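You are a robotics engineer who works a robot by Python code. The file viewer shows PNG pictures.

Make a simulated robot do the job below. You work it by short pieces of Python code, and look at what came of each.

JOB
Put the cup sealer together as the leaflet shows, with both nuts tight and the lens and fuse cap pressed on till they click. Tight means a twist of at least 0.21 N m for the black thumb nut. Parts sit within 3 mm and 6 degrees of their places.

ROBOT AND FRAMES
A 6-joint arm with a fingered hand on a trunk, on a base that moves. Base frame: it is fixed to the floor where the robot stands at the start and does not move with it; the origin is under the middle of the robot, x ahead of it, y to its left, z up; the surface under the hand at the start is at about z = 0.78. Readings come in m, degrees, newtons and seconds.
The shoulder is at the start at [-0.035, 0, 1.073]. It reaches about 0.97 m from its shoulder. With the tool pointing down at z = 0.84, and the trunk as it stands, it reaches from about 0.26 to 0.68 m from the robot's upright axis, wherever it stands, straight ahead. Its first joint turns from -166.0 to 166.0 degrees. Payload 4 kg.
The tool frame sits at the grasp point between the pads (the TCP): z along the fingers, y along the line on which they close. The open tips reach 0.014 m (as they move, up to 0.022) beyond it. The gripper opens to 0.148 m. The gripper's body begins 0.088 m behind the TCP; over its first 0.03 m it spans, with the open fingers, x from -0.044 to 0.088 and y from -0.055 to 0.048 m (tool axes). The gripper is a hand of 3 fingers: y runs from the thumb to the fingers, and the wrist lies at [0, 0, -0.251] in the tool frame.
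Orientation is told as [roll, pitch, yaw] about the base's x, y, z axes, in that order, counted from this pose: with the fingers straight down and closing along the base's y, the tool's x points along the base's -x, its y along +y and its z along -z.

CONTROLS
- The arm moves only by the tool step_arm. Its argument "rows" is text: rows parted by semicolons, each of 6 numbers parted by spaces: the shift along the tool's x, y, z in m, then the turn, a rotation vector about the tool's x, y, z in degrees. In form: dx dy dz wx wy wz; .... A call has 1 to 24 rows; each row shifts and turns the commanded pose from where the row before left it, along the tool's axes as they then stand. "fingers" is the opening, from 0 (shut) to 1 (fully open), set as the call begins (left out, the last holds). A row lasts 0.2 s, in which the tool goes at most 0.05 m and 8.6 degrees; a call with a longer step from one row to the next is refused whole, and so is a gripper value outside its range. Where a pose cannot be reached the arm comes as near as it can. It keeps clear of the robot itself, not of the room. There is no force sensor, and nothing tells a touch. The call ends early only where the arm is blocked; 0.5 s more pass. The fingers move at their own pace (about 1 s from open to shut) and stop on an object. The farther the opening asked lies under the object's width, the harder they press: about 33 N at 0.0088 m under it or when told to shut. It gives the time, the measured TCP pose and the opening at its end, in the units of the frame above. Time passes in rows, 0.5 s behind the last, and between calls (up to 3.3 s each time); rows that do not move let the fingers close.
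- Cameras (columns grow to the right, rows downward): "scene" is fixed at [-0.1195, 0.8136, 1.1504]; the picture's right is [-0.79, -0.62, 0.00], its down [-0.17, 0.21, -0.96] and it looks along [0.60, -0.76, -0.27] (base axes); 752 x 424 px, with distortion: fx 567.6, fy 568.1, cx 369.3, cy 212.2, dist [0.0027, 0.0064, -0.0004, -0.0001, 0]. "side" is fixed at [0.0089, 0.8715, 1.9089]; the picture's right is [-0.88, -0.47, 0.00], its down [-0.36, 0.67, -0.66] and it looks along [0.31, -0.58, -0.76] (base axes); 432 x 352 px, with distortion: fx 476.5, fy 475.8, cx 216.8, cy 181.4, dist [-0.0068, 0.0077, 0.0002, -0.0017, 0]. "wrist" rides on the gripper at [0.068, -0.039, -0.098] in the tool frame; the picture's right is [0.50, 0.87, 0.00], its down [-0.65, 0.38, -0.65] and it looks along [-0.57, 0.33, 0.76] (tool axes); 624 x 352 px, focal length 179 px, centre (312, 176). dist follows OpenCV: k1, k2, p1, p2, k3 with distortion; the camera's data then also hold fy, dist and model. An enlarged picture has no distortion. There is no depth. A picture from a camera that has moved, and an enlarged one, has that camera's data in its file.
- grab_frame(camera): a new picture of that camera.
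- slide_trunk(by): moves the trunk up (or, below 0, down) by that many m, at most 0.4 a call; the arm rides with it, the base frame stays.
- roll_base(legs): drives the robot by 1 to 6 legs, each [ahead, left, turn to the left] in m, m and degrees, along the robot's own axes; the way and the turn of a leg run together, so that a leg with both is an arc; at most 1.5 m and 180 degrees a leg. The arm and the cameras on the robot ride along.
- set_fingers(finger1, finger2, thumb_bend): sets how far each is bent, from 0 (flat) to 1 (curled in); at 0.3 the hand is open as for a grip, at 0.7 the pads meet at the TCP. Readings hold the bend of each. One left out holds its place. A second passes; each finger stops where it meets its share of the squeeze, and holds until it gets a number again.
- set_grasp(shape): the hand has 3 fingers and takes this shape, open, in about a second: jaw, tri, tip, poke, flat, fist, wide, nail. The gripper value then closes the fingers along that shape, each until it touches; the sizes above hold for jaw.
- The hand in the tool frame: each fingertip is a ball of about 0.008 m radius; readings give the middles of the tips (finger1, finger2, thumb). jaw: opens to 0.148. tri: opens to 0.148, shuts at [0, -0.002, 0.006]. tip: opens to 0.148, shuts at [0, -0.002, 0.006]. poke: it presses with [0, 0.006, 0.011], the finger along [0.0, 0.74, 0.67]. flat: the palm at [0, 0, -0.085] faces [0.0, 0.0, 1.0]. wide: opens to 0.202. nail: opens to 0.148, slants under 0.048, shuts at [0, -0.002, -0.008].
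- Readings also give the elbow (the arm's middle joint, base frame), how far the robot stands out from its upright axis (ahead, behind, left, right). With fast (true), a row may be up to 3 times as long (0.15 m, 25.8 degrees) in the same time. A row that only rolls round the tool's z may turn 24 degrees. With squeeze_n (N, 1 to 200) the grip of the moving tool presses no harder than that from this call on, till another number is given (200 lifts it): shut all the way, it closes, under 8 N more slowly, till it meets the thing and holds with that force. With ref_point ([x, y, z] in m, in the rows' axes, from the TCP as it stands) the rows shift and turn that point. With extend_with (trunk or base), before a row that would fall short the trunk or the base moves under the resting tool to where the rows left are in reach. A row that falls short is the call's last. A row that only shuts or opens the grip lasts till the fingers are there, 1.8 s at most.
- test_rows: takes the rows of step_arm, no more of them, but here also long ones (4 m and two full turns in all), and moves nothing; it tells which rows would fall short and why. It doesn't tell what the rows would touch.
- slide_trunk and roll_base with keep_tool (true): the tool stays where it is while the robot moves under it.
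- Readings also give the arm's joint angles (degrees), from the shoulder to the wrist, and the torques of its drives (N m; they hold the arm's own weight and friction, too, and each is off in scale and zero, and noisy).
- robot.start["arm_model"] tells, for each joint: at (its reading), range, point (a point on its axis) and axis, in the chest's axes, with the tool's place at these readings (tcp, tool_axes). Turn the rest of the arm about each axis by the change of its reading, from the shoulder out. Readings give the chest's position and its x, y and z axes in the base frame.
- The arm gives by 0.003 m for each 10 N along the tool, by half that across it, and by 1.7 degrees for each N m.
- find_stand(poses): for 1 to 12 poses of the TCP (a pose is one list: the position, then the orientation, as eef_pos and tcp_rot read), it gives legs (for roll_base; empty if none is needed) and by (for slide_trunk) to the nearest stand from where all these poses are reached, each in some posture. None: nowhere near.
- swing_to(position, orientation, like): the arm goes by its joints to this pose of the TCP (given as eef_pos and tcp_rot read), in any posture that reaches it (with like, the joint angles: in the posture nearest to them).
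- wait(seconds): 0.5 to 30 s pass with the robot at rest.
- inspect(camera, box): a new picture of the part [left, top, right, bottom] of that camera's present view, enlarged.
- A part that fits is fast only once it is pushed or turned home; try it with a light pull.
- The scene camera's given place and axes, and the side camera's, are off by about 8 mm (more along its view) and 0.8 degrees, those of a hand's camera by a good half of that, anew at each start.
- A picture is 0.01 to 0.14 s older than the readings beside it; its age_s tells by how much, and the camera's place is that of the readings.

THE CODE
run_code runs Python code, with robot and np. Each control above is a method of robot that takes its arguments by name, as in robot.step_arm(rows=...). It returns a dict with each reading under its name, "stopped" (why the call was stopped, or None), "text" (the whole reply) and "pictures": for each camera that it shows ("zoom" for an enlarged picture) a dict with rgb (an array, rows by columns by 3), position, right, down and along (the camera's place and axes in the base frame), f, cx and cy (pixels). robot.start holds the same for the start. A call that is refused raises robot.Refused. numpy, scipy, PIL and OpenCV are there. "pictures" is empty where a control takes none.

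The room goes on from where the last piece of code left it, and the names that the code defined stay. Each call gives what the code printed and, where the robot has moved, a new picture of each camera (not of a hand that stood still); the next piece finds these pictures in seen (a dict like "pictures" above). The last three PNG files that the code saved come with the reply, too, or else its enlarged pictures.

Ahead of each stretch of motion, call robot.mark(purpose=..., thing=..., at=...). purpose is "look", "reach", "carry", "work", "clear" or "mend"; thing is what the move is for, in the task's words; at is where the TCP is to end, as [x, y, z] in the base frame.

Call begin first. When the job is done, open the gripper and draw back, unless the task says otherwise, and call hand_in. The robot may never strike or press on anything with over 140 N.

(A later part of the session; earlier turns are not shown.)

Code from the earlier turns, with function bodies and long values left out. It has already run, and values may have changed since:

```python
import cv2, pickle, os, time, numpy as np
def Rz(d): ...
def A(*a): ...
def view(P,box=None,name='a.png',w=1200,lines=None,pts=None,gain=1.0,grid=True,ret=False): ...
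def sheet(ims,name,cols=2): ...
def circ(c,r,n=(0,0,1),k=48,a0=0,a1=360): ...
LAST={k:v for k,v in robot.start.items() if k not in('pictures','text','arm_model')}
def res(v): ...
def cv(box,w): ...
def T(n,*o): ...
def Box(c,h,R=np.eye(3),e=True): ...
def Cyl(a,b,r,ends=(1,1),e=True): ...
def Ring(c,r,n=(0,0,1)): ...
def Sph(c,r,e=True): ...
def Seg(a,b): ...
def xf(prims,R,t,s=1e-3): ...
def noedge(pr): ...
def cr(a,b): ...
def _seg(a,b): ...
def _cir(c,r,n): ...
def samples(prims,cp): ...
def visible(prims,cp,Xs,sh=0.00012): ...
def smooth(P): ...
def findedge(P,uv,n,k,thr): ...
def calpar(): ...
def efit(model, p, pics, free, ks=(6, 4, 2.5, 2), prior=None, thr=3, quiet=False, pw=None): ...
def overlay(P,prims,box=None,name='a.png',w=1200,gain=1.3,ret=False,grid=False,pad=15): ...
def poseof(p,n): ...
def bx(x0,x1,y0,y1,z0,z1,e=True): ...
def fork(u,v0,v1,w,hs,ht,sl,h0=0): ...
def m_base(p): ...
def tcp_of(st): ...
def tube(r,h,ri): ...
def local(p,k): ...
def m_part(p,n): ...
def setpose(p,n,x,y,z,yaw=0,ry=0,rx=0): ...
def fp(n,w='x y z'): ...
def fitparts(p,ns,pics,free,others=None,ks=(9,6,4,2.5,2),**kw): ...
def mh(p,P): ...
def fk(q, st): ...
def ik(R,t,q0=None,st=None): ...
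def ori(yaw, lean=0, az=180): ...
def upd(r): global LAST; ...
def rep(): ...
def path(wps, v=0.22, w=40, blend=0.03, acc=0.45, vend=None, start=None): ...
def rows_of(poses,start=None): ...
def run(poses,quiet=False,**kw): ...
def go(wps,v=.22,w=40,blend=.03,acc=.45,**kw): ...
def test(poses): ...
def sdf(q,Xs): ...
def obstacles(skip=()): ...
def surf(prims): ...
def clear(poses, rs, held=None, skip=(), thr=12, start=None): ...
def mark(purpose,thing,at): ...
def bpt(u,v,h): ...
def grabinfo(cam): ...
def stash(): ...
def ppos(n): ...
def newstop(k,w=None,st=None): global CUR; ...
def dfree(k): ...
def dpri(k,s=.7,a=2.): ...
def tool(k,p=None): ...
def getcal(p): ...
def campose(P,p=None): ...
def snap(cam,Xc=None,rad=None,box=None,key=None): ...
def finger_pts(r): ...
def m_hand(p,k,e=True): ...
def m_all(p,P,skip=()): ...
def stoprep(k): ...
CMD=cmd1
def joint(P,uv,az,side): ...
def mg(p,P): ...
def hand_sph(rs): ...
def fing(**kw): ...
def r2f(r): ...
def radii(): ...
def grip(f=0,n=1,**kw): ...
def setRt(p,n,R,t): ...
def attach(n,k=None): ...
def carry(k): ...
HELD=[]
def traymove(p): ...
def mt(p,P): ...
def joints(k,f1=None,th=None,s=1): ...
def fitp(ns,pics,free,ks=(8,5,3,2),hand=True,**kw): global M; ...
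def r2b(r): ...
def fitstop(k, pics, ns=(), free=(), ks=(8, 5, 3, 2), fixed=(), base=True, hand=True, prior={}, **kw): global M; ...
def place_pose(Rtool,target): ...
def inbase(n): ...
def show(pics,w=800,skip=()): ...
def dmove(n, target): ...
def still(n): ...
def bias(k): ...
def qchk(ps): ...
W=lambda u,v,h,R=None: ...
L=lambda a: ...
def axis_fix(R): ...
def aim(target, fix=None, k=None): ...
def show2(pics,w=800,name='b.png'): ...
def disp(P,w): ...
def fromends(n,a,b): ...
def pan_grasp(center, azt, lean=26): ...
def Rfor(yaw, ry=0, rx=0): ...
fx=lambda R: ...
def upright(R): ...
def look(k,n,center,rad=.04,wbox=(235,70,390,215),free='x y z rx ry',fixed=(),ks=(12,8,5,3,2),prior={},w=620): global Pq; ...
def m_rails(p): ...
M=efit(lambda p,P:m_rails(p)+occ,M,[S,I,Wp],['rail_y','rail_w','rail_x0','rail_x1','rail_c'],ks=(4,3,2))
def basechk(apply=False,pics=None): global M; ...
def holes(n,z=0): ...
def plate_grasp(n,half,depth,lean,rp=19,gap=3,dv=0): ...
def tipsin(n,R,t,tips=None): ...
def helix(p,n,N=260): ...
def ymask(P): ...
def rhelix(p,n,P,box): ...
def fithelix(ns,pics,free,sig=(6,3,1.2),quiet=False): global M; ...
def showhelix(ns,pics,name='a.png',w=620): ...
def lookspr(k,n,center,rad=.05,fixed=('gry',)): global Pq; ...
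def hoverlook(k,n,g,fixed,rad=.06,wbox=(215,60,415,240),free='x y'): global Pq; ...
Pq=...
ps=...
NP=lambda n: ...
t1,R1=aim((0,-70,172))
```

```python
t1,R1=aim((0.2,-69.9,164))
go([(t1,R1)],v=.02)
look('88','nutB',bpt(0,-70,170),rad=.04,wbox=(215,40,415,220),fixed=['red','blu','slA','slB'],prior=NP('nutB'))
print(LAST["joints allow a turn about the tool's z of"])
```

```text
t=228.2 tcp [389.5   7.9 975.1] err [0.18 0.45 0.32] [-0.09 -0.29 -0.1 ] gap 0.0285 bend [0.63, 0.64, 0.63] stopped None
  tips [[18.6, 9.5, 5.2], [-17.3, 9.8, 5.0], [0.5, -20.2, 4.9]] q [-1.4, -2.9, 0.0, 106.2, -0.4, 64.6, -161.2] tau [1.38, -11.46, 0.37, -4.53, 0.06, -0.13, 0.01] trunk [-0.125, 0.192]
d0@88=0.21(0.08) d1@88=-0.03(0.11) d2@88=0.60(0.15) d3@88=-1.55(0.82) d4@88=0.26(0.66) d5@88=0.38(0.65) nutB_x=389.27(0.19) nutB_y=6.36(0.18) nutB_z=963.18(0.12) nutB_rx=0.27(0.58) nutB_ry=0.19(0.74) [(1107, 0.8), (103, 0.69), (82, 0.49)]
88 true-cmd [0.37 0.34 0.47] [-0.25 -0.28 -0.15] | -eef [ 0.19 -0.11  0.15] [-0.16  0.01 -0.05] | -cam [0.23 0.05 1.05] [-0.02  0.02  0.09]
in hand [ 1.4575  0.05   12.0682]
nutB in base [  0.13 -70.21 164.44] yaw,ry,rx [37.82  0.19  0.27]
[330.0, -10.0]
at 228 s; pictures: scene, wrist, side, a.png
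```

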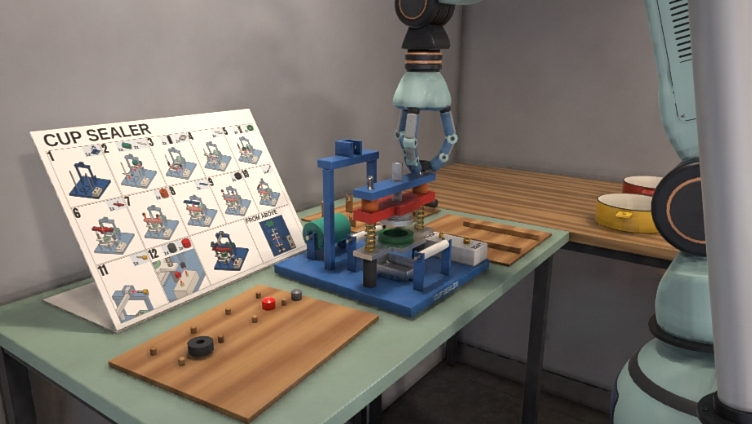

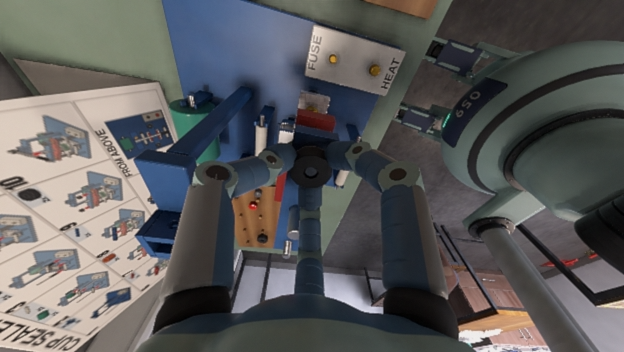

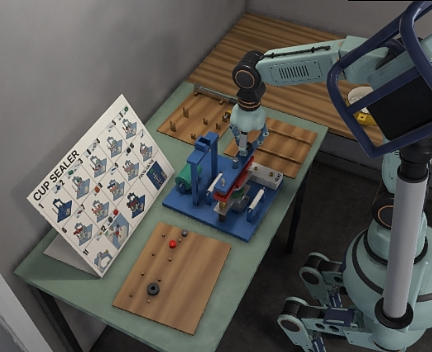

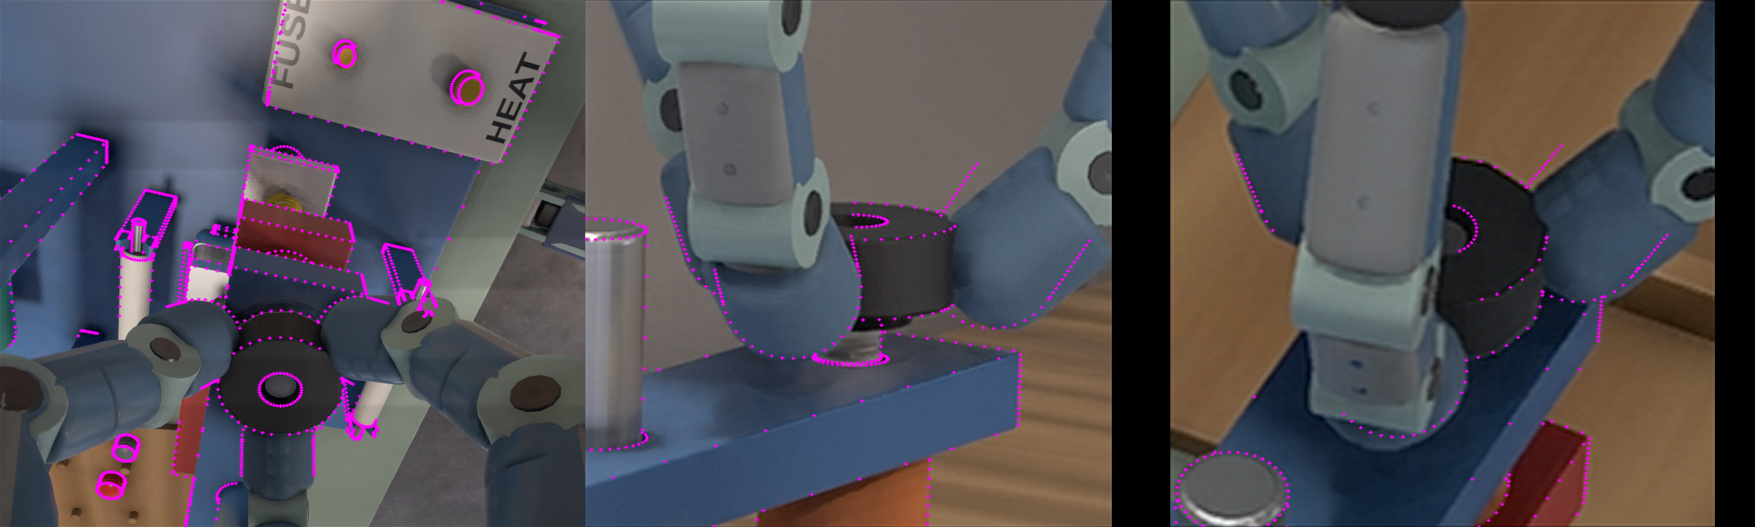

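```python
src='''
def turn(deg,centre,dz=0.,step=21,ramp=2):
    # poses turning the tool about a vertical axis through centre (commanded frame); deg<0 is clockwise from above
    n=int(np.ceil(abs(deg)/step))+ramp;w=np.minimum(np.minimum(np.arange(n)+1,np.arange(n)[::-1]+1)/(ramp+1),1);f=np.cumsum(w)/w.sum()
    t0,R0_=CMD['t'].copy(),CMD['R'].copy()
    return [(centre+Rz(deg*x)@(t0-centre)+A(0,0,dz*x),Rz(deg*x)@R0_) for x in f]
'''
open('lib7.py','a').write(src);exec(src)
ctr=CMD['t']+CMD['R']@A(1.3,0,0)*1e-3
ps=turn(-325,ctr,-.0013);print(len(ps))
clear([(t+bias('88'),R) for t,R in ps],radii(),thr=15,skip=['nutB']);qchk(ps)
print(robot.test_rows(rows=rows_of(ps))['text'])
```

```text
18
rows 18 near: ['blu/pad150 2.1 @17.0', 'base41/pad30 6.5 @5.0', 'base40/pad30 10.4 @18.0']
q min [  -1.   -3.   -0.  106.   -0.   64. -155.    0.] max [ -1.  -3.   0. 107.  -0.  65. 163.   0.] max step [ 0.  0.  0.  0.  0.  0. 20.  0.]
every row is in reach
fingertips at the last pose, as now bent (base frame): [[0.385, -0.013, 0.969], [0.374, 0.022, 0.969], [0.408, 0.015, 0.969]]
at 228 s; pictures: scene, wrist, side
```

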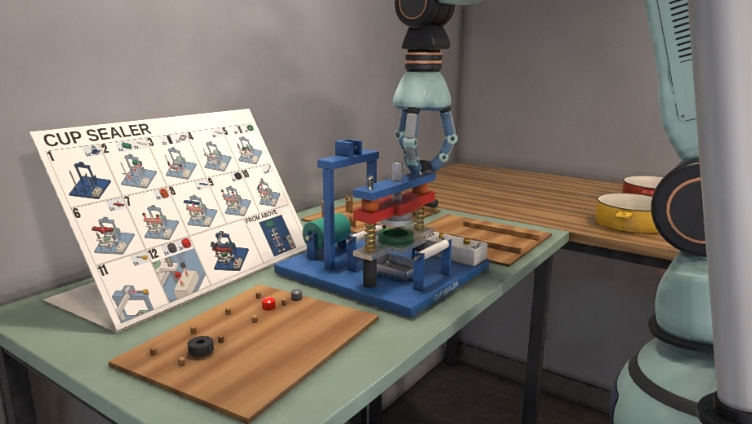

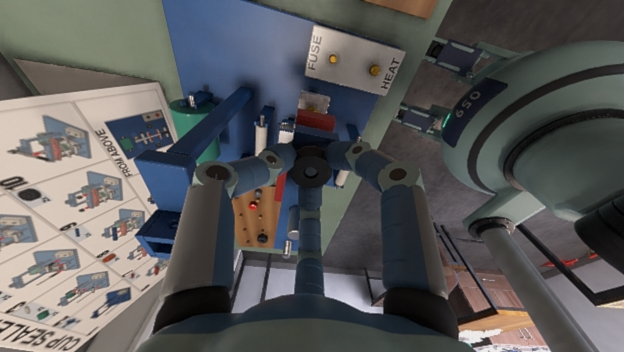

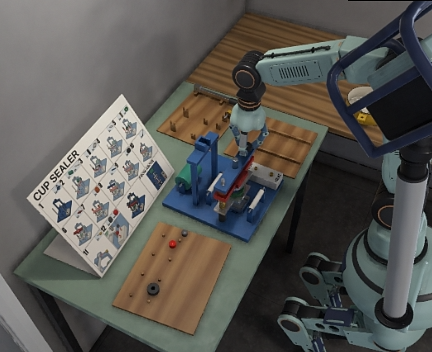

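```python
mark('work','black thumb nut',ps[-1][0])
run(ps,fast=True)
look('89','nutB',bpt(0,-70,170),rad=.04,wbox=(215,40,415,220),fixed=['red','blu','slA','slB'],prior=NP('nutB'))
print(LAST["joints allow a turn about the tool's z of"]);tipsin('nutB',*tool('89'))
```

```text
t=232.2 tcp [390.    8.9 974.7] err [1.46 1.46 1.22] [-0.16  0.16 -0.3 ] gap 0.0286 bend [0.63, 0.64, 0.63] stopped None
  tips [[18.6, 9.5, 5.2], [-17.3, 9.8, 5.0], [0.5, -20.2, 4.9]] q [-1.4, -2.7, 0.0, 106.2, -0.4, 64.8, 163.9] tau [2.08, -11.85, 0.14, -4.3, -0.1, 0.29, 0.01] trunk [-0.125, 0.192]
d0@89=-0.52(0.11) d1@89=-0.29(0.10) d2@89=-0.36(0.15) d3@89=-0.06(0.89) d4@89=-2.05(0.79) d5@89=3.54(0.87) nutB_x=389.23(0.17) nutB_y=6.39(0.19) nutB_z=961.84(0.13) nutB_rx=-0.04(0.63) nutB_ry=-0.26(0.66) [(1002, 0.99), (87, 0.6), (132, 0.54)]
89 true-cmd [0.07 0.58 0.18] [-0.14 -0.01 -0.09] | -eef [-1.39 -0.88 -1.04] [ 0.01 -0.17  0.21] | -cam [0.35 0.3  0.32] [-0.02 -0.06  0.19]
in hand [ 1.7154 -0.0977 11.8299]
nutB in base [  0.09 -70.18 163.1 ] yaw,ry,rx [72.68 -0.26 -0.04]
[0.0, -330.0]
  tip in nutB [-19.3  -1.8   6.8]
  tip in nutB [ 9.9 19.   6.8]
  tip in nutB [ 12.6 -15.8   6.8]
at 232 s; pictures: scene, wrist, side, a.png
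```

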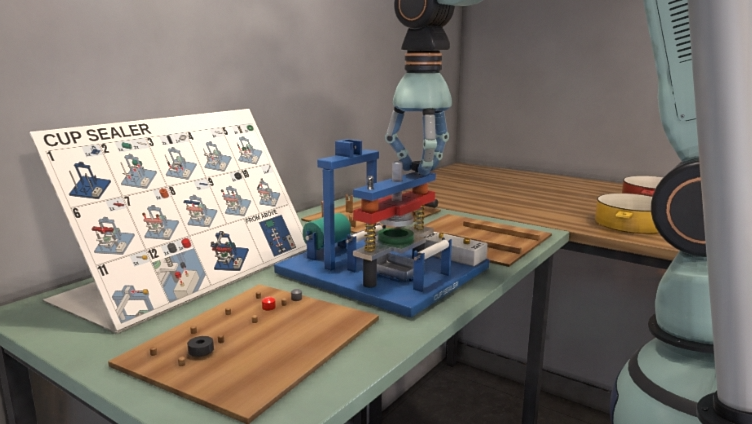

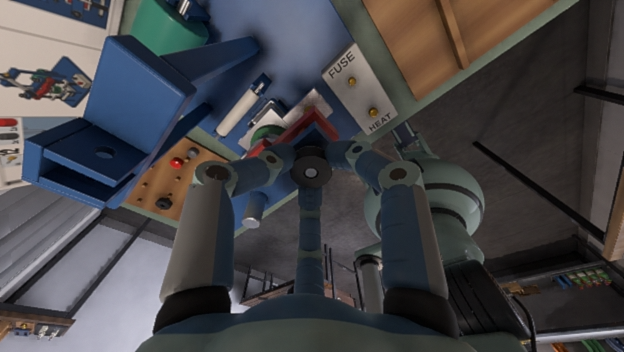

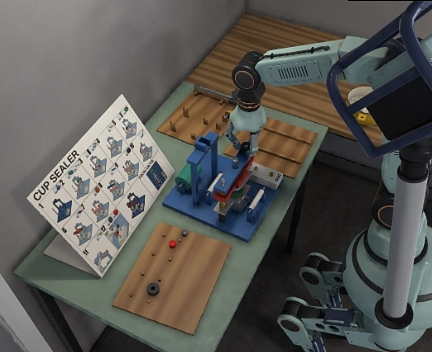

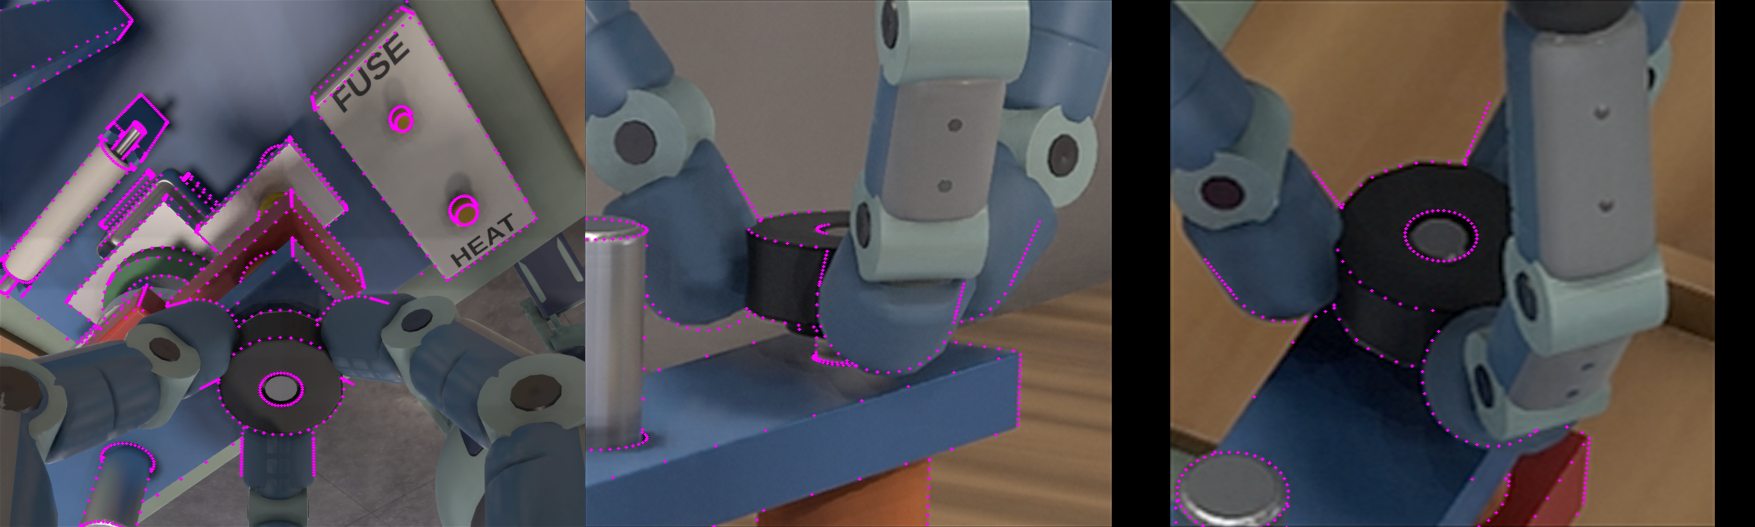

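```python
src='''
def back(v,b,hn,deg=325,depth=3.4):
    # open, wind back anticlockwise, ending on the post's axis at gripping height for a nut whose body bottom is at hn
    g=bpt(0,v,hn+12.05-depth+5.5)-b;t0=CMD['t'].copy();ps=turn(deg,t0,step=23.5,ramp=1);n=len(ps)
    ps=[(t0+(g-t0)*min(1,(i+1)/(n*.6)),R) for i,(t,R) in enumerate(ps)]
    return run([(t0,CMD['R'].copy())]+ps,fingers=r2f(27.5),fast=True,quiet=True)
def stroke(deg=325,sq=10,step=21,quiet=False):
    ps=turn(-deg,CMD['t'].copy(),-deg/360*.0015,step=step)
    return run([(CMD['t'].copy(),CMD['R'].copy())]+ps,fingers=0,squeeze_n=sq,fast=True,quiet=quiet)
def nutlook(k,n,v):
    HELD.clear();look(k,n,bpt(0,v,168),rad=.04,wbox=(215,40,415,220),fixed=['red','blu','slA','slB'],prior=NP(n));tipsin(n,*tool(k))
'''
open('lib7.py','a').write(src);exec(src)
bN=A(.2,.4,-.2)*1e-3
back(-70,bN,163.1);rep()
nutlook('90','nutB',-70)
```

```text
t=236.4 tcp [389.    7.8 976.4] err [0.06 1.63 0.21] [-0.07  0.12 -0.  ] gap 0.0374 bend [0.59, 0.6, 0.6] stopped None
  tips [[23.7, 13.2, 5.4], [-23.5, 13.6, 5.6], [-0.1, -26.9, 5.9]] q [-1.2, -2.9, 0.0, 106.1, -0.3, 65.1, -161.8] tau [1.35, -12.74, 0.3, -5.74, 0.0, 0.01, -0.03] trunk [-0.125, 0.192]
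d0@90=0.33(0.08) d1@90=-1.31(0.10) d2@90=-0.06(0.15) d3@90=-1.28(0.77) d4@90=-1.15(0.64) d5@90=-4.56(0.68) nutB_x=389.27(0.14) nutB_y=6.54(0.17) nutB_z=961.88(0.12) nutB_rx=0.09(0.58) nutB_ry=-0.20(0.60) [(1116, 0.7), (110, 0.7), (101, 0.4)]
90 true-cmd [-0.66  0.01 -0.26] [-0.12  0.05 -0.22] | -eef [-0.71 -1.63 -0.47] [-0.06 -0.07 -0.22] | -cam [ 1.37 -1.    0.35] [-0.09 -0.06 -0.3 ]
nutB in base [  0.12 -70.03 163.14] yaw,ry,rx [72.68 -0.2   0.09]
  tip in nutB [-24.3  14.1   8.8]
  tip in nutB [22.9 14.4  8.3]
  tip in nutB [ -0.6 -26.1   8.2]
at 236 s; pictures: scene, wrist, side, a.png
```

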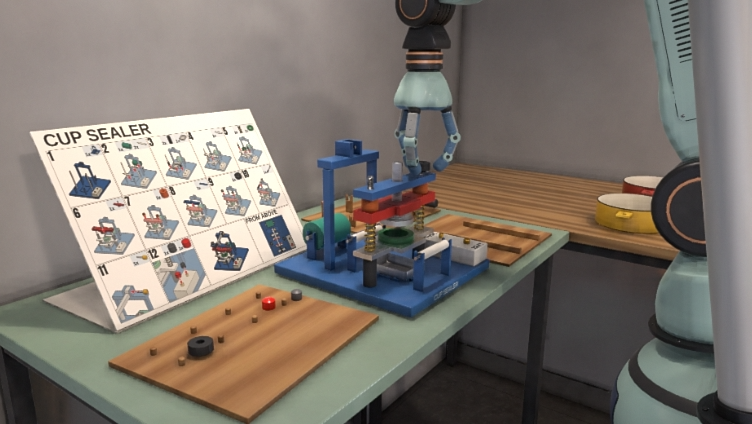

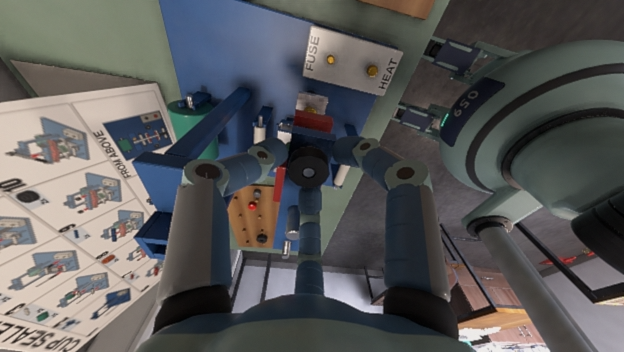

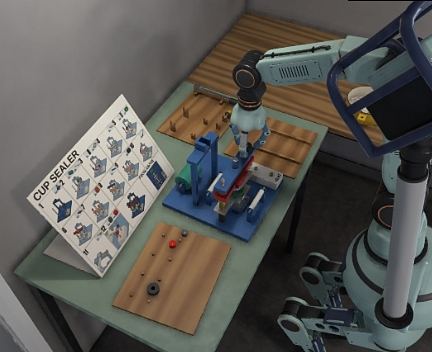

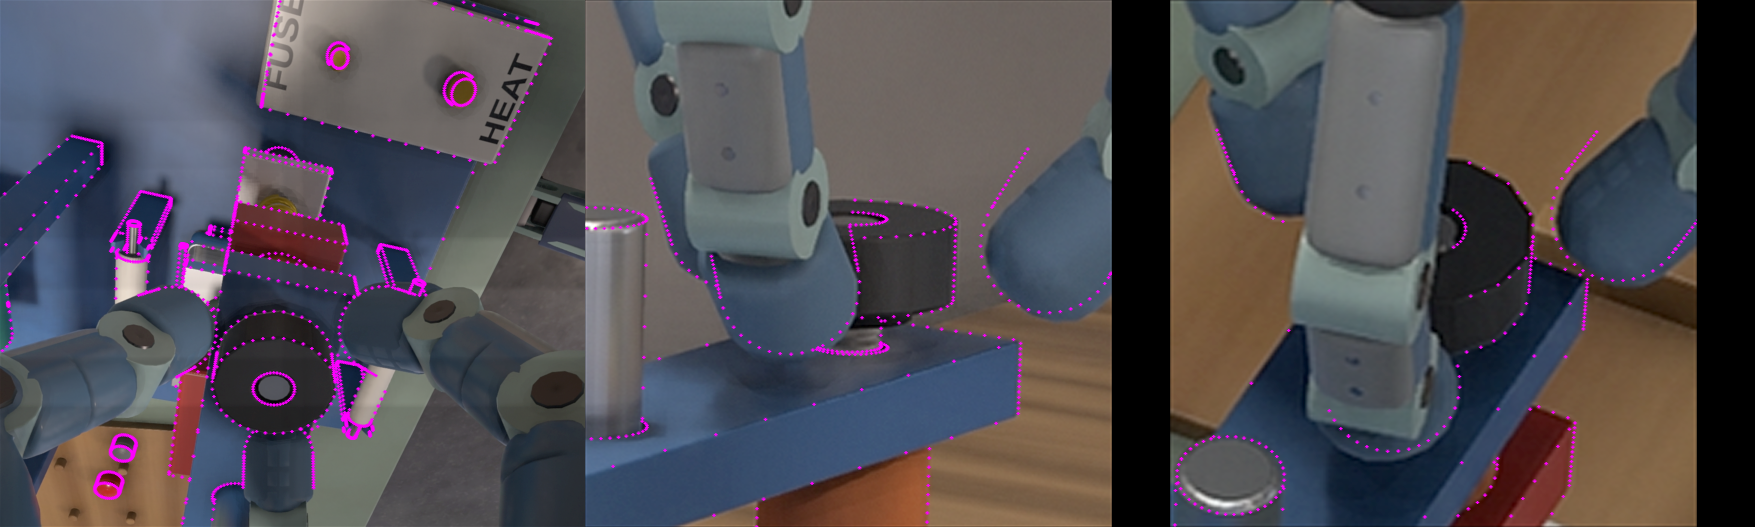

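```python
t_=LAST['time_s'];stroke();print(LAST['time_s']-t_)
M['nutB_z']-=1.35;nutlook('91','nutB',-70)
```

```text
t=240.8 tcp [387.7   7.3 974.7] err [-1.24  1.13 -0.13] [ 0.19  0.06 -0.3 ] gap 0.0246 bend [0.64, 0.63, 0.63] stopped None
  tips [[16.7, 9.1, 5.9], [-17.3, 10.5, 6.2], [0.7, -20.3, 7.3]] q [-1.1, -2.8, 0.0, 106.3, -0.1, 64.6, 163.4] tau [0.45, -14.28, 0.29, -7.21, 0.7, -0.48, -0.01] trunk [-0.125, 0.192]
4.400000000000006
d0@91=1.22(0.11) d1@91=-0.39(0.10) d2@91=-0.09(0.15) d3@91=0.03(0.85) d4@91=-2.31(0.79) d5@91=3.24(0.89) nutB_x=389.04(0.18) nutB_y=6.59(0.19) nutB_z=960.51(0.14) nutB_rx=0.07(0.64) nutB_ry=-0.23(0.67) [(951, 0.89), (90, 0.61), (124, 0.66)]
91 true-cmd [-0.07  0.02 -0.64] [ 0.1  -0.11 -0.11] | -eef [ 1.17 -1.11 -0.5 ] [-0.09 -0.17  0.19] | -cam [1.27 0.33 0.32] [ 0.09 -0.09  0.18]
nutB in base [ -0.1  -69.98 161.77] yaw,ry,rx [72.68 -0.23  0.07]
  tip in nutB [-19.3  -2.1   7.8]
  tip in nutB [ 7.8 18.6  7.4]
  tip in nutB [ 10.7 -17.    6.4]
at 241 s; pictures: scene, wrist, side, a.png
```

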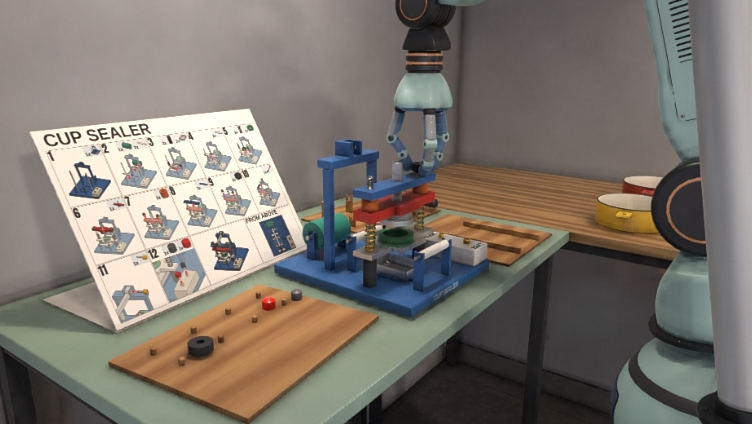

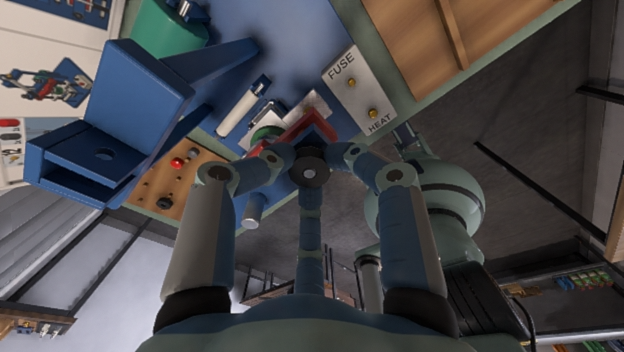

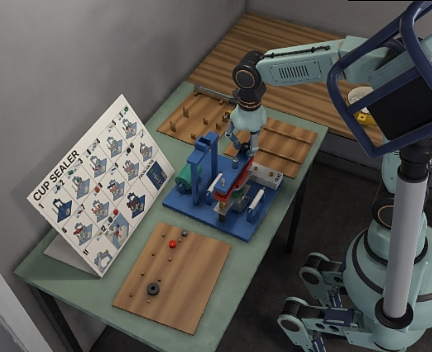

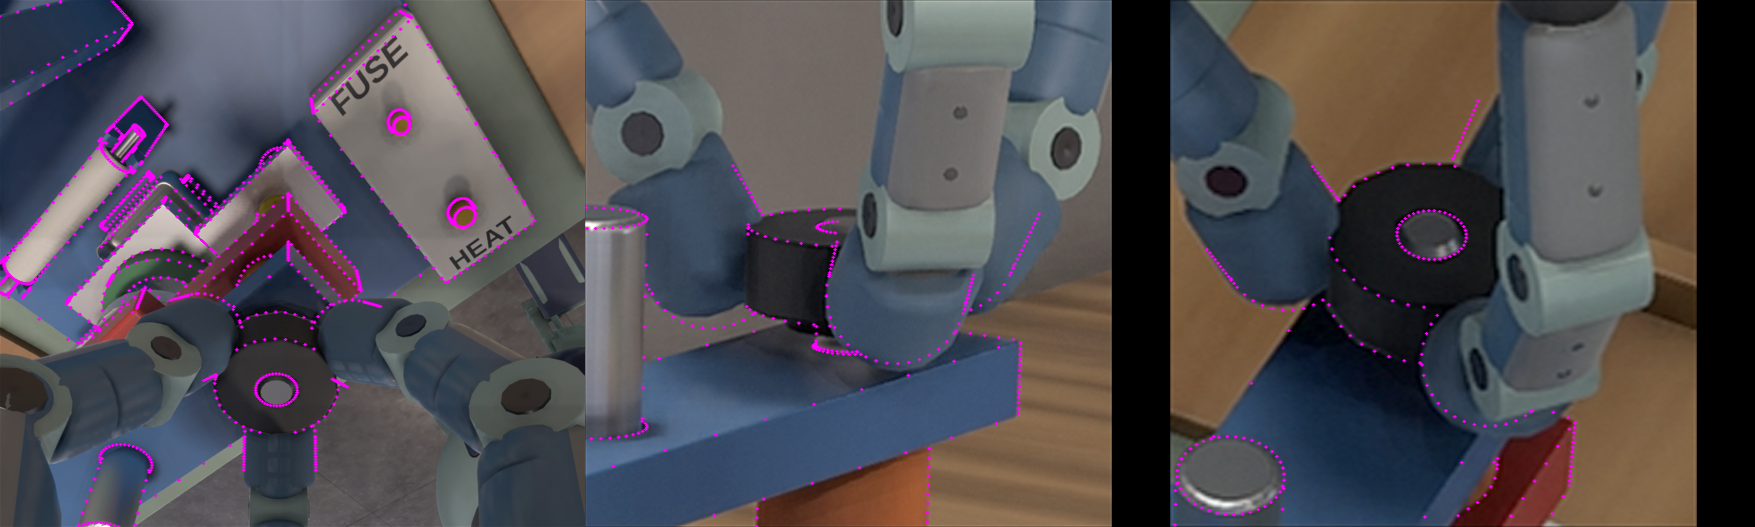

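```python
bN=A(-.2,.1,-.3)*1e-3
back(-70,bN,161.77);stroke()
M['nutB_z']-=1.35;nutlook('92','nutB',-70)
```

```text
t=249.7 tcp [388.7   8.1 972.4] err [-0.64  1.63 -1.2 ] [-0.1  -0.03 -0.5 ] gap 0.0258 bend [0.63, 0.64, 0.63] stopped None
  tips [[18.3, 11.0, 6.0], [-17.0, 11.0, 6.1], [0.1, -20.2, 6.1]] q [-1.3, -2.6, 0.0, 106.4, -0.4, 64.5, 164.0] tau [0.74, -13.27, 0.16, -6.51, 0.38, -0.64, -0.01] trunk [-0.125, 0.192]
d0@92=0.25(0.09) d1@92=-1.30(0.09) d2@92=-0.10(0.14) d3@92=-1.14(0.75) d4@92=-1.42(0.70) d5@92=0.74(0.80) nutB_x=389.15(0.18) nutB_y=6.45(0.19) nutB_z=959.19(0.14) nutB_rx=0.13(0.63) nutB_ry=-0.07(0.67) [(1029, 0.85), (100, 0.69), (133, 0.55)]
92 true-cmd [-0.23  0.27 -1.37] [-0.13 -0.1  -0.5 ] | -eef [ 0.41 -1.36 -0.16] [-0.03 -0.06 -0.  ] | -cam [ 0.08 -1.25 -0.03] [-0.1  -0.1   0.09]
nutB in base [  0.01 -70.12 160.46] yaw,ry,rx [72.68 -0.07  0.13]
  tip in nutB [-21.   -1.2   7.1]
  tip in nutB [ 8.  18.8  6.8]
  tip in nutB [ 11.7 -16.6   7. ]
at 250 s; pictures: scene, wrist, side, a.png
```

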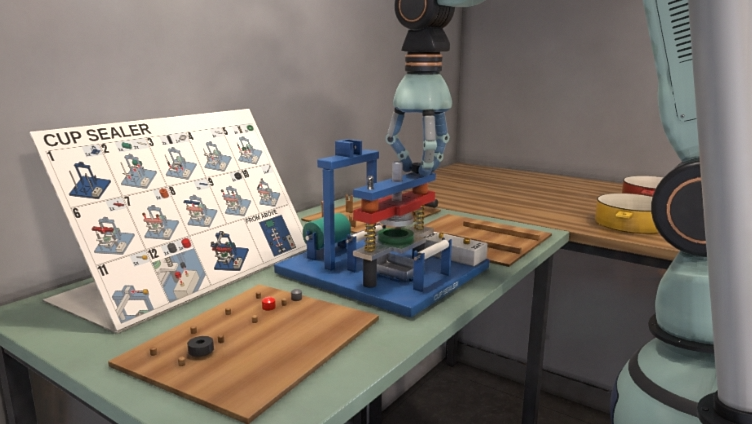

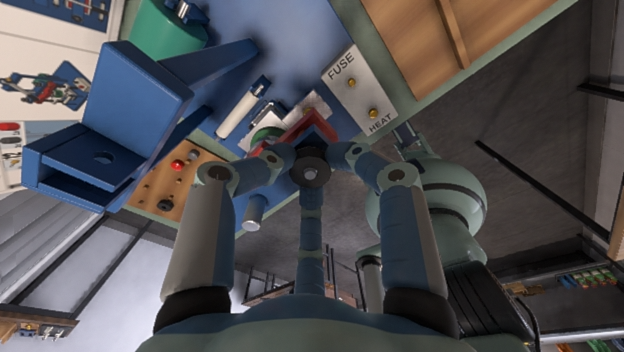

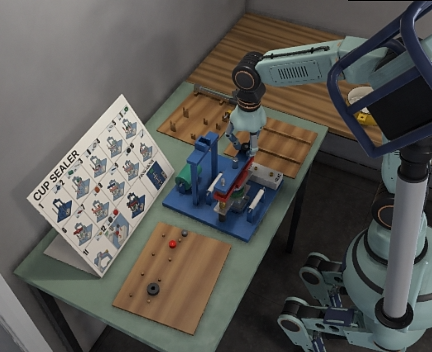

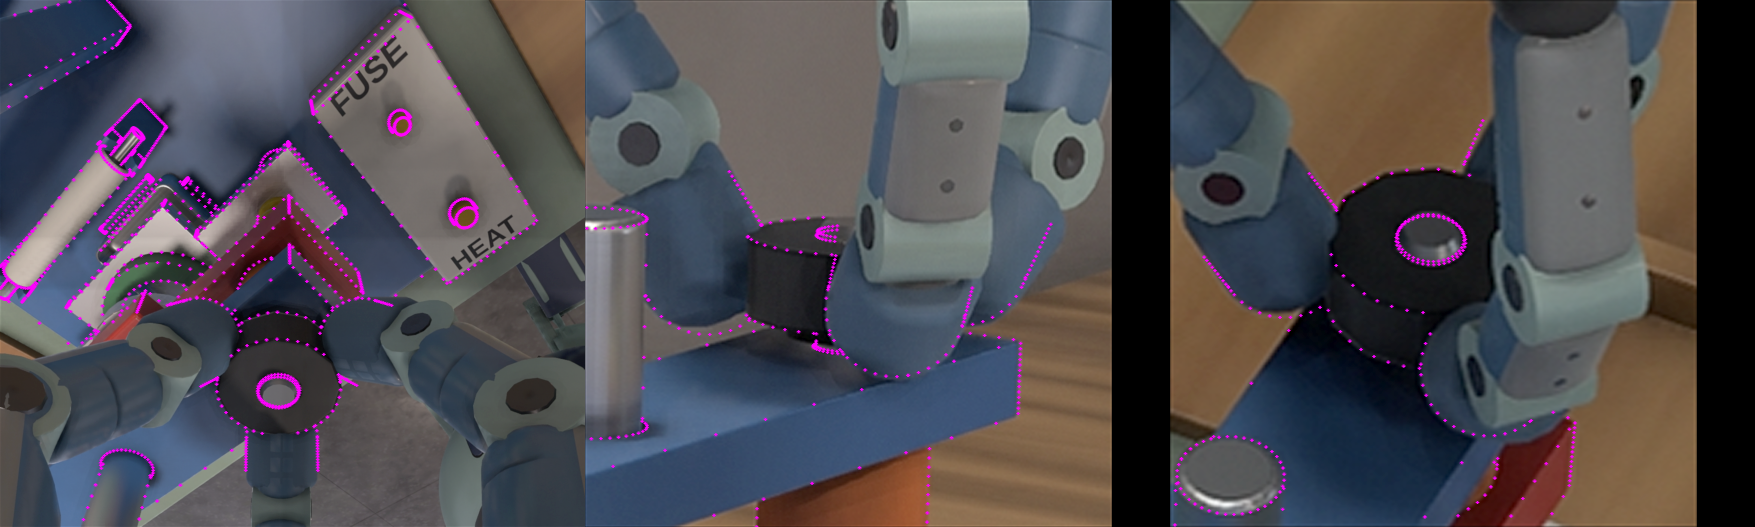

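```python
bN=A(-.2,.1,-.5)*1e-3
back(-70,bN,160.46,depth=2.8);stroke()
M['nutB_z']-=1.35;nutlook('93','nutB',-70);view(Pq[1],name='b.png',w=800,gain=1.8)
```

```text
t=258.6 tcp [391.2   8.3 972.8] err [ 1.86  1.83 -0.29] [0.16 0.16 0.  ] gap 0.0258 bend [0.63, 0.63, 0.63] stopped None
  tips [[18.4, 10.0, 6.5], [-18.3, 9.8, 6.4], [0.5, -21.0, 5.3]] q [-1.1, -2.6, 0.0, 106.4, -0.2, 64.4, 163.2] tau [1.96, -13.36, 0.35, -5.43, 0.24, -0.07, 0.01] trunk [-0.125, 0.192]
d0@93=-0.35(0.11) d1@93=-0.87(0.09) d2@93=0.22(0.13) d3@93=-1.61(0.76) d4@93=-1.47(0.78) d5@93=1.99(0.85) nutB_x=389.31(0.17) nutB_y=6.41(0.20) nutB_z=957.86(0.14) nutB_rx=0.21(0.62) nutB_ry=-0.15(0.65) [(983, 0.94), (91, 0.64), (129, 0.91)]
93 true-cmd [ 0.36 -0.18 -0.83] [0.01 0.08 0.12] | -eef [-1.49 -2.01 -0.53] [-0.15 -0.08  0.12] | -cam [0.8  0.28 0.96] [-0.03 -0.09  0.11]
nutB in base [  0.17 -70.16 159.13] yaw,ry,rx [72.68 -0.15  0.21]
  tip in nutB [-20.8  -2.8   8. ]
  tip in nutB [ 9.3 18.2  7.9]
  tip in nutB [ 11.7 -17.8   9.1]
at 259 s; pictures: scene, wrist, side, a.png, b.png
```

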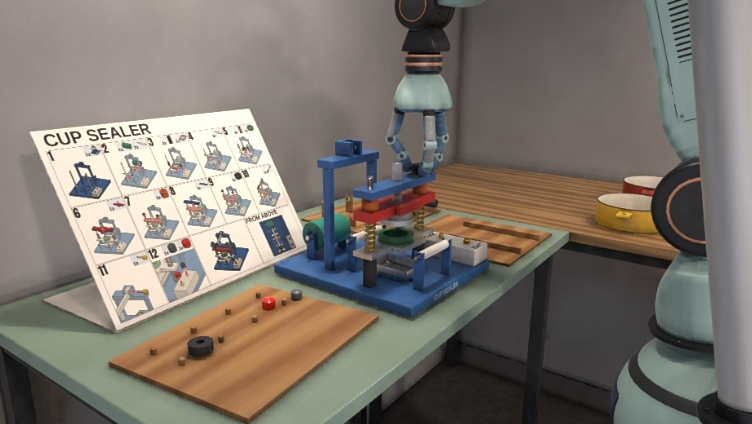

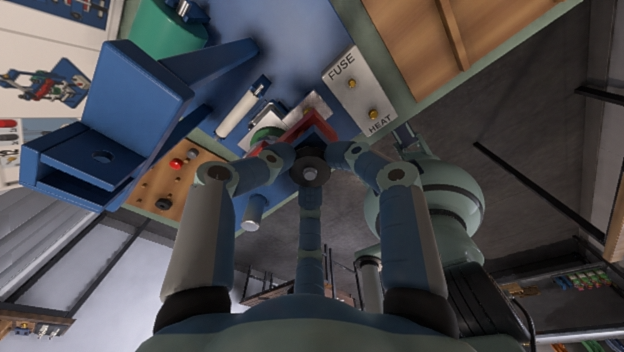

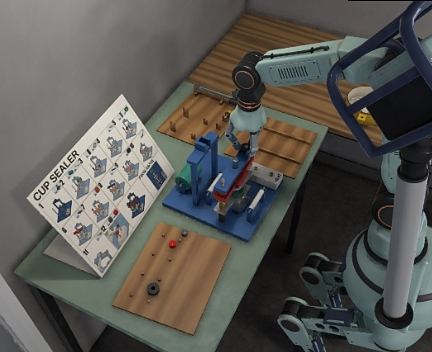

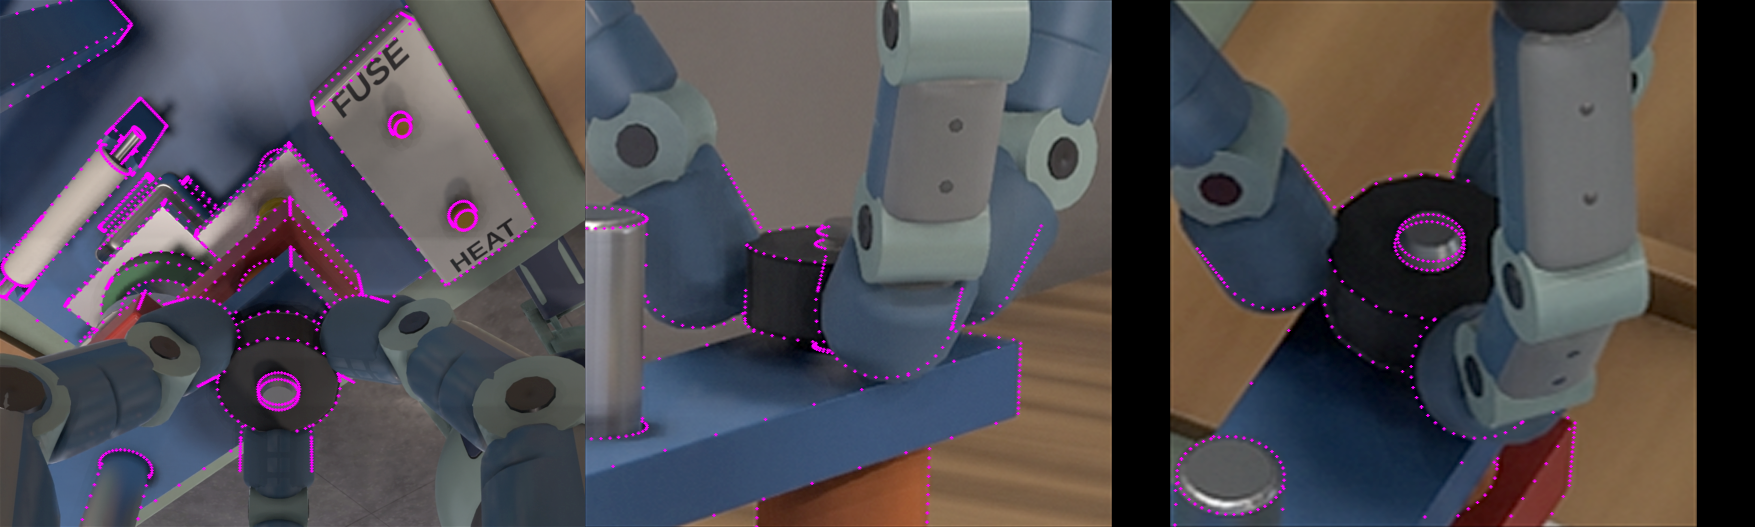

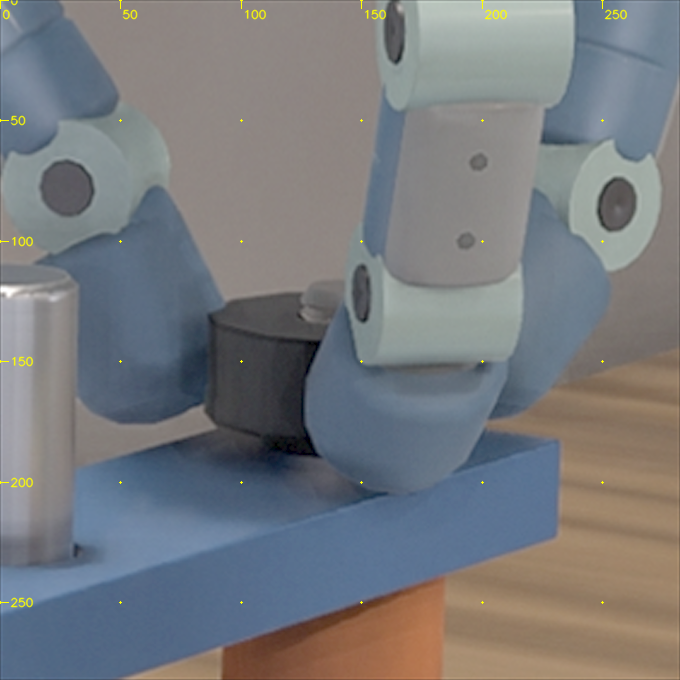

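```python
back(-70,bN,159.13,deg=290,depth=3.0);print(LAST['joint torques'])
stroke(150,sq=15,step=16)
M['nutB_z']-=.55;nutlook('94','nutB',-70)
```

```text
[2.02, -13.08, 0.21, -5.84, 0.19, 0.11, -0.04]
t=266.3 tcp [389.2   6.2 972.1] err [-0.14 -0.27 -0.19] [ 0.08  0.19 -0.1 ] gap 0.0255 bend [0.63, 0.63, 0.63] stopped None
  tips [[17.9, 9.8, 7.1], [-18.0, 10.2, 5.8], [0.0, -19.5, 5.6]] q [-1.2, -2.6, 0.0, 106.6, -0.3, 64.2, 23.4] tau [0.59, -14.66, 0.11, -7.49, 0.63, -0.63, -0.06] trunk [-0.125, 0.192]
d0@94=0.13(0.06) d1@94=0.50(0.05) d2@94=-0.56(0.13) d3@94=1.37(0.52) d4@94=-4.52(0.62) d5@94=2.90(0.73) nutB_x=389.07(0.18) nutB_y=6.60(0.22) nutB_z=957.17(0.16) nutB_rx=0.07(0.60) nutB_ry=-0.31(0.62) [(750, 0.71), (98, 0.66), (146, 0.44)]
94 true-cmd [-1.03 -0.14 -1.26] [ 0.15 -0.09  0.02] | -eef [-0.89  0.13 -1.07] [ 0.08 -0.27  0.12] | -cam [ 1.15  0.87 -0.05] [ 0.08 -0.24  0.22]
nutB in base [ -0.07 -69.97 158.43] yaw,ry,rx [72.68 -0.31  0.07]
  tip in nutB [ 16.6 -10.6   6.7]
  tip in nutB [-19.2  -8.    8.1]
  tip in nutB [ 1.2 20.1  8.2]
at 266 s; pictures: scene, wrist, side, a.png
```

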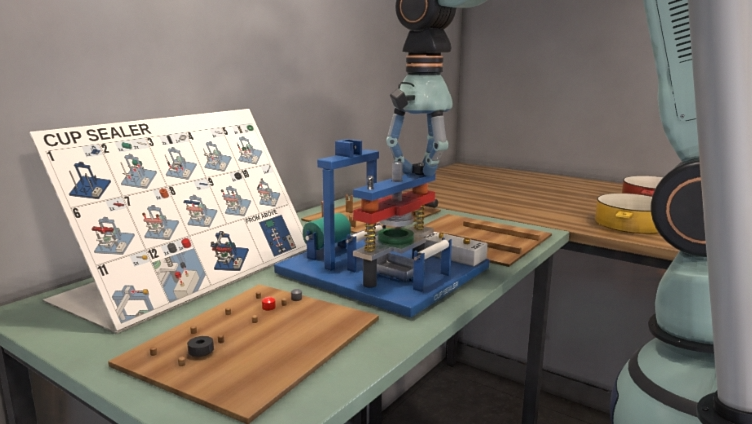

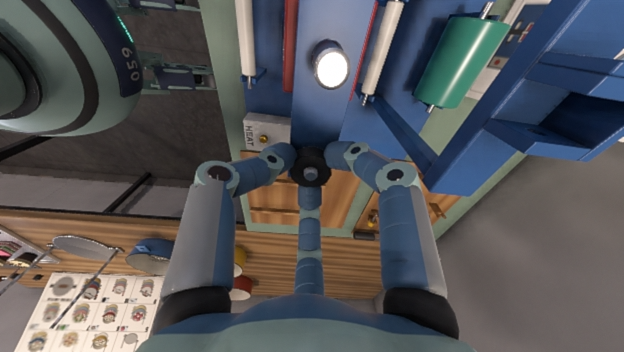

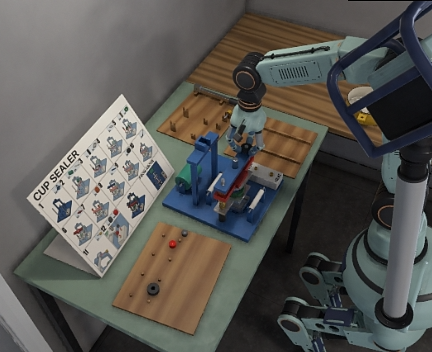

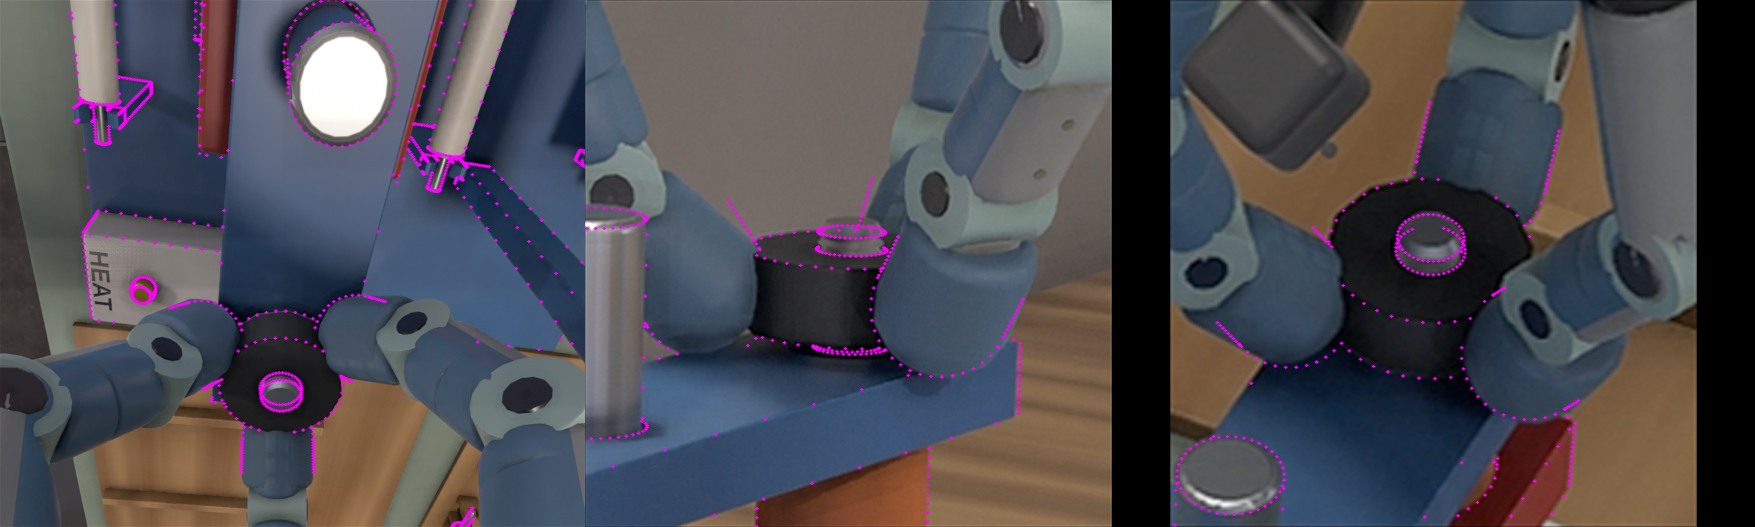

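```python
src='''
def tighten(target=.42,maxdeg=130,d0=20):
    done=0;d=d0
    while done+d<=maxdeg and LAST['joint angles'][6]+d<168:
        run(turn(-d,CMD['t'].copy(),0,step=10,ramp=0),fast=True,quiet=True);done+=d;tq=LAST['joint torques'][6]
        tips=np.array(LAST['fingertips'])*1e3;az=(np.degrees(np.arctan2(tips[:,1],tips[:,0]))-[30,150,270]+180)%360-180
        print(done,'j6',LAST['joint angles'][6],'tau',LAST['joint torques'],'twist',az.round(1),radii(),tips[:,2].round(1))
        if abs(tq+.03)>=target: break
        if abs(tq+.03)>.12: d=10
    return done
'''
open('lib7.py','a').write(src);exec(src)
tighten()
nutlook('95','nutB',-70)
```

```text
20 j6 43.2 tau [1.68, -14.47, 0.26, -7.24, 0.11, -0.32, 0.08] twist [ 0.1 -0.5  0. ] [20.9, 19.7, 19.5] [4.9 6.4 5.6]
40 j6 63.0 tau [1.97, -13.55, 0.37, -7.92, 0.33, -1.09, 0.07] twist [-2.5 -0.5  0. ] [19.7, 19.7, 19.5] [5.3 6.4 5.6]
60 j6 82.9 tau [2.73, -14.55, 0.35, -8.81, 0.05, -1.13, 0.21] twist [-4.8 -2.4  0. ] [20.4, 19.4, 19.5] [6.6 5.7 5.6]
70 j6 92.8 tau [3.25, -14.27, 0.41, -7.71, -0.28, -0.63, 0.24] twist [-6.4 -7.6  0. ] [19.7, 20.2, 19.5] [5.  5.9 5.6]
80 j6 102.7 tau [3.21, -14.93, 0.45, -5.71, 0.0, 0.33, 0.25] twist [-8.  -5.8  0. ] [19.5, 20.0, 19.5] [5.3 5.8 5.6]
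90 j6 112.7 tau [1.79, -15.07, 0.26, -5.56, 0.28, 0.92, 0.33] twist [-8. -6.  0.] [19.5, 21.3, 19.5] [5.3 6.  5.6]
100 j6 122.5 tau [2.27, -14.1, 0.21, -5.79, 0.42, 0.9, 0.33] twist [-12.5  -6.    0.3] [19.3, 21.3, 18.9] [4.9 6.  5.7]
110 j6 132.8 tau [1.48, -14.11, 0.25, -5.37, 0.58, 0.99, 0.28] twist [-9.4 -2.8 -0.6] [19.3, 21.1, 19.9] [5.6 6.  6. ]
120 j6 142.1 tau [1.96, -14.73, 0.1, -5.24, 0.45, 0.73, 0.44] twist [-13.2  -1.9   0.6] [19.0, 21.0, 18.9] [4.7 6.1 5.6]
d0@95=-0.11(0.10) d1@95=-0.28(0.08) d2@95=-0.41(0.14) d3@95=-0.54(0.76) d4@95=-2.79(0.75) d5@95=3.68(1.03) nutB_x=389.19(0.20) nutB_y=6.33(0.20) nutB_z=956.78(0.12) nutB_rx=0.04(0.57) nutB_ry=-0.30(0.67) [(913, 1.3), (90, 0.41), (148, 0.68)]
95 true-cmd [ 0.4  -0.59 -2.25] [-0.   -0.12  1.28] | -eef [-0.26 -0.22 -1.15] [-0.08 -0.18  0.18] | -cam [ 0.04 -0.34  0.33] [ 0.02 -0.14  0.24]
nutB in base [  0.05 -70.24 158.04] yaw,ry,rx [72.68 -0.3   0.04]
  tip in nutB [-14.9 -12.8   8.7]
  tip in nutB [ 0.4 20.3  7.1]
  tip in nutB [ 15.4 -11.3   7.6]
at 273 s; pictures: scene, wrist, side, a.png
```

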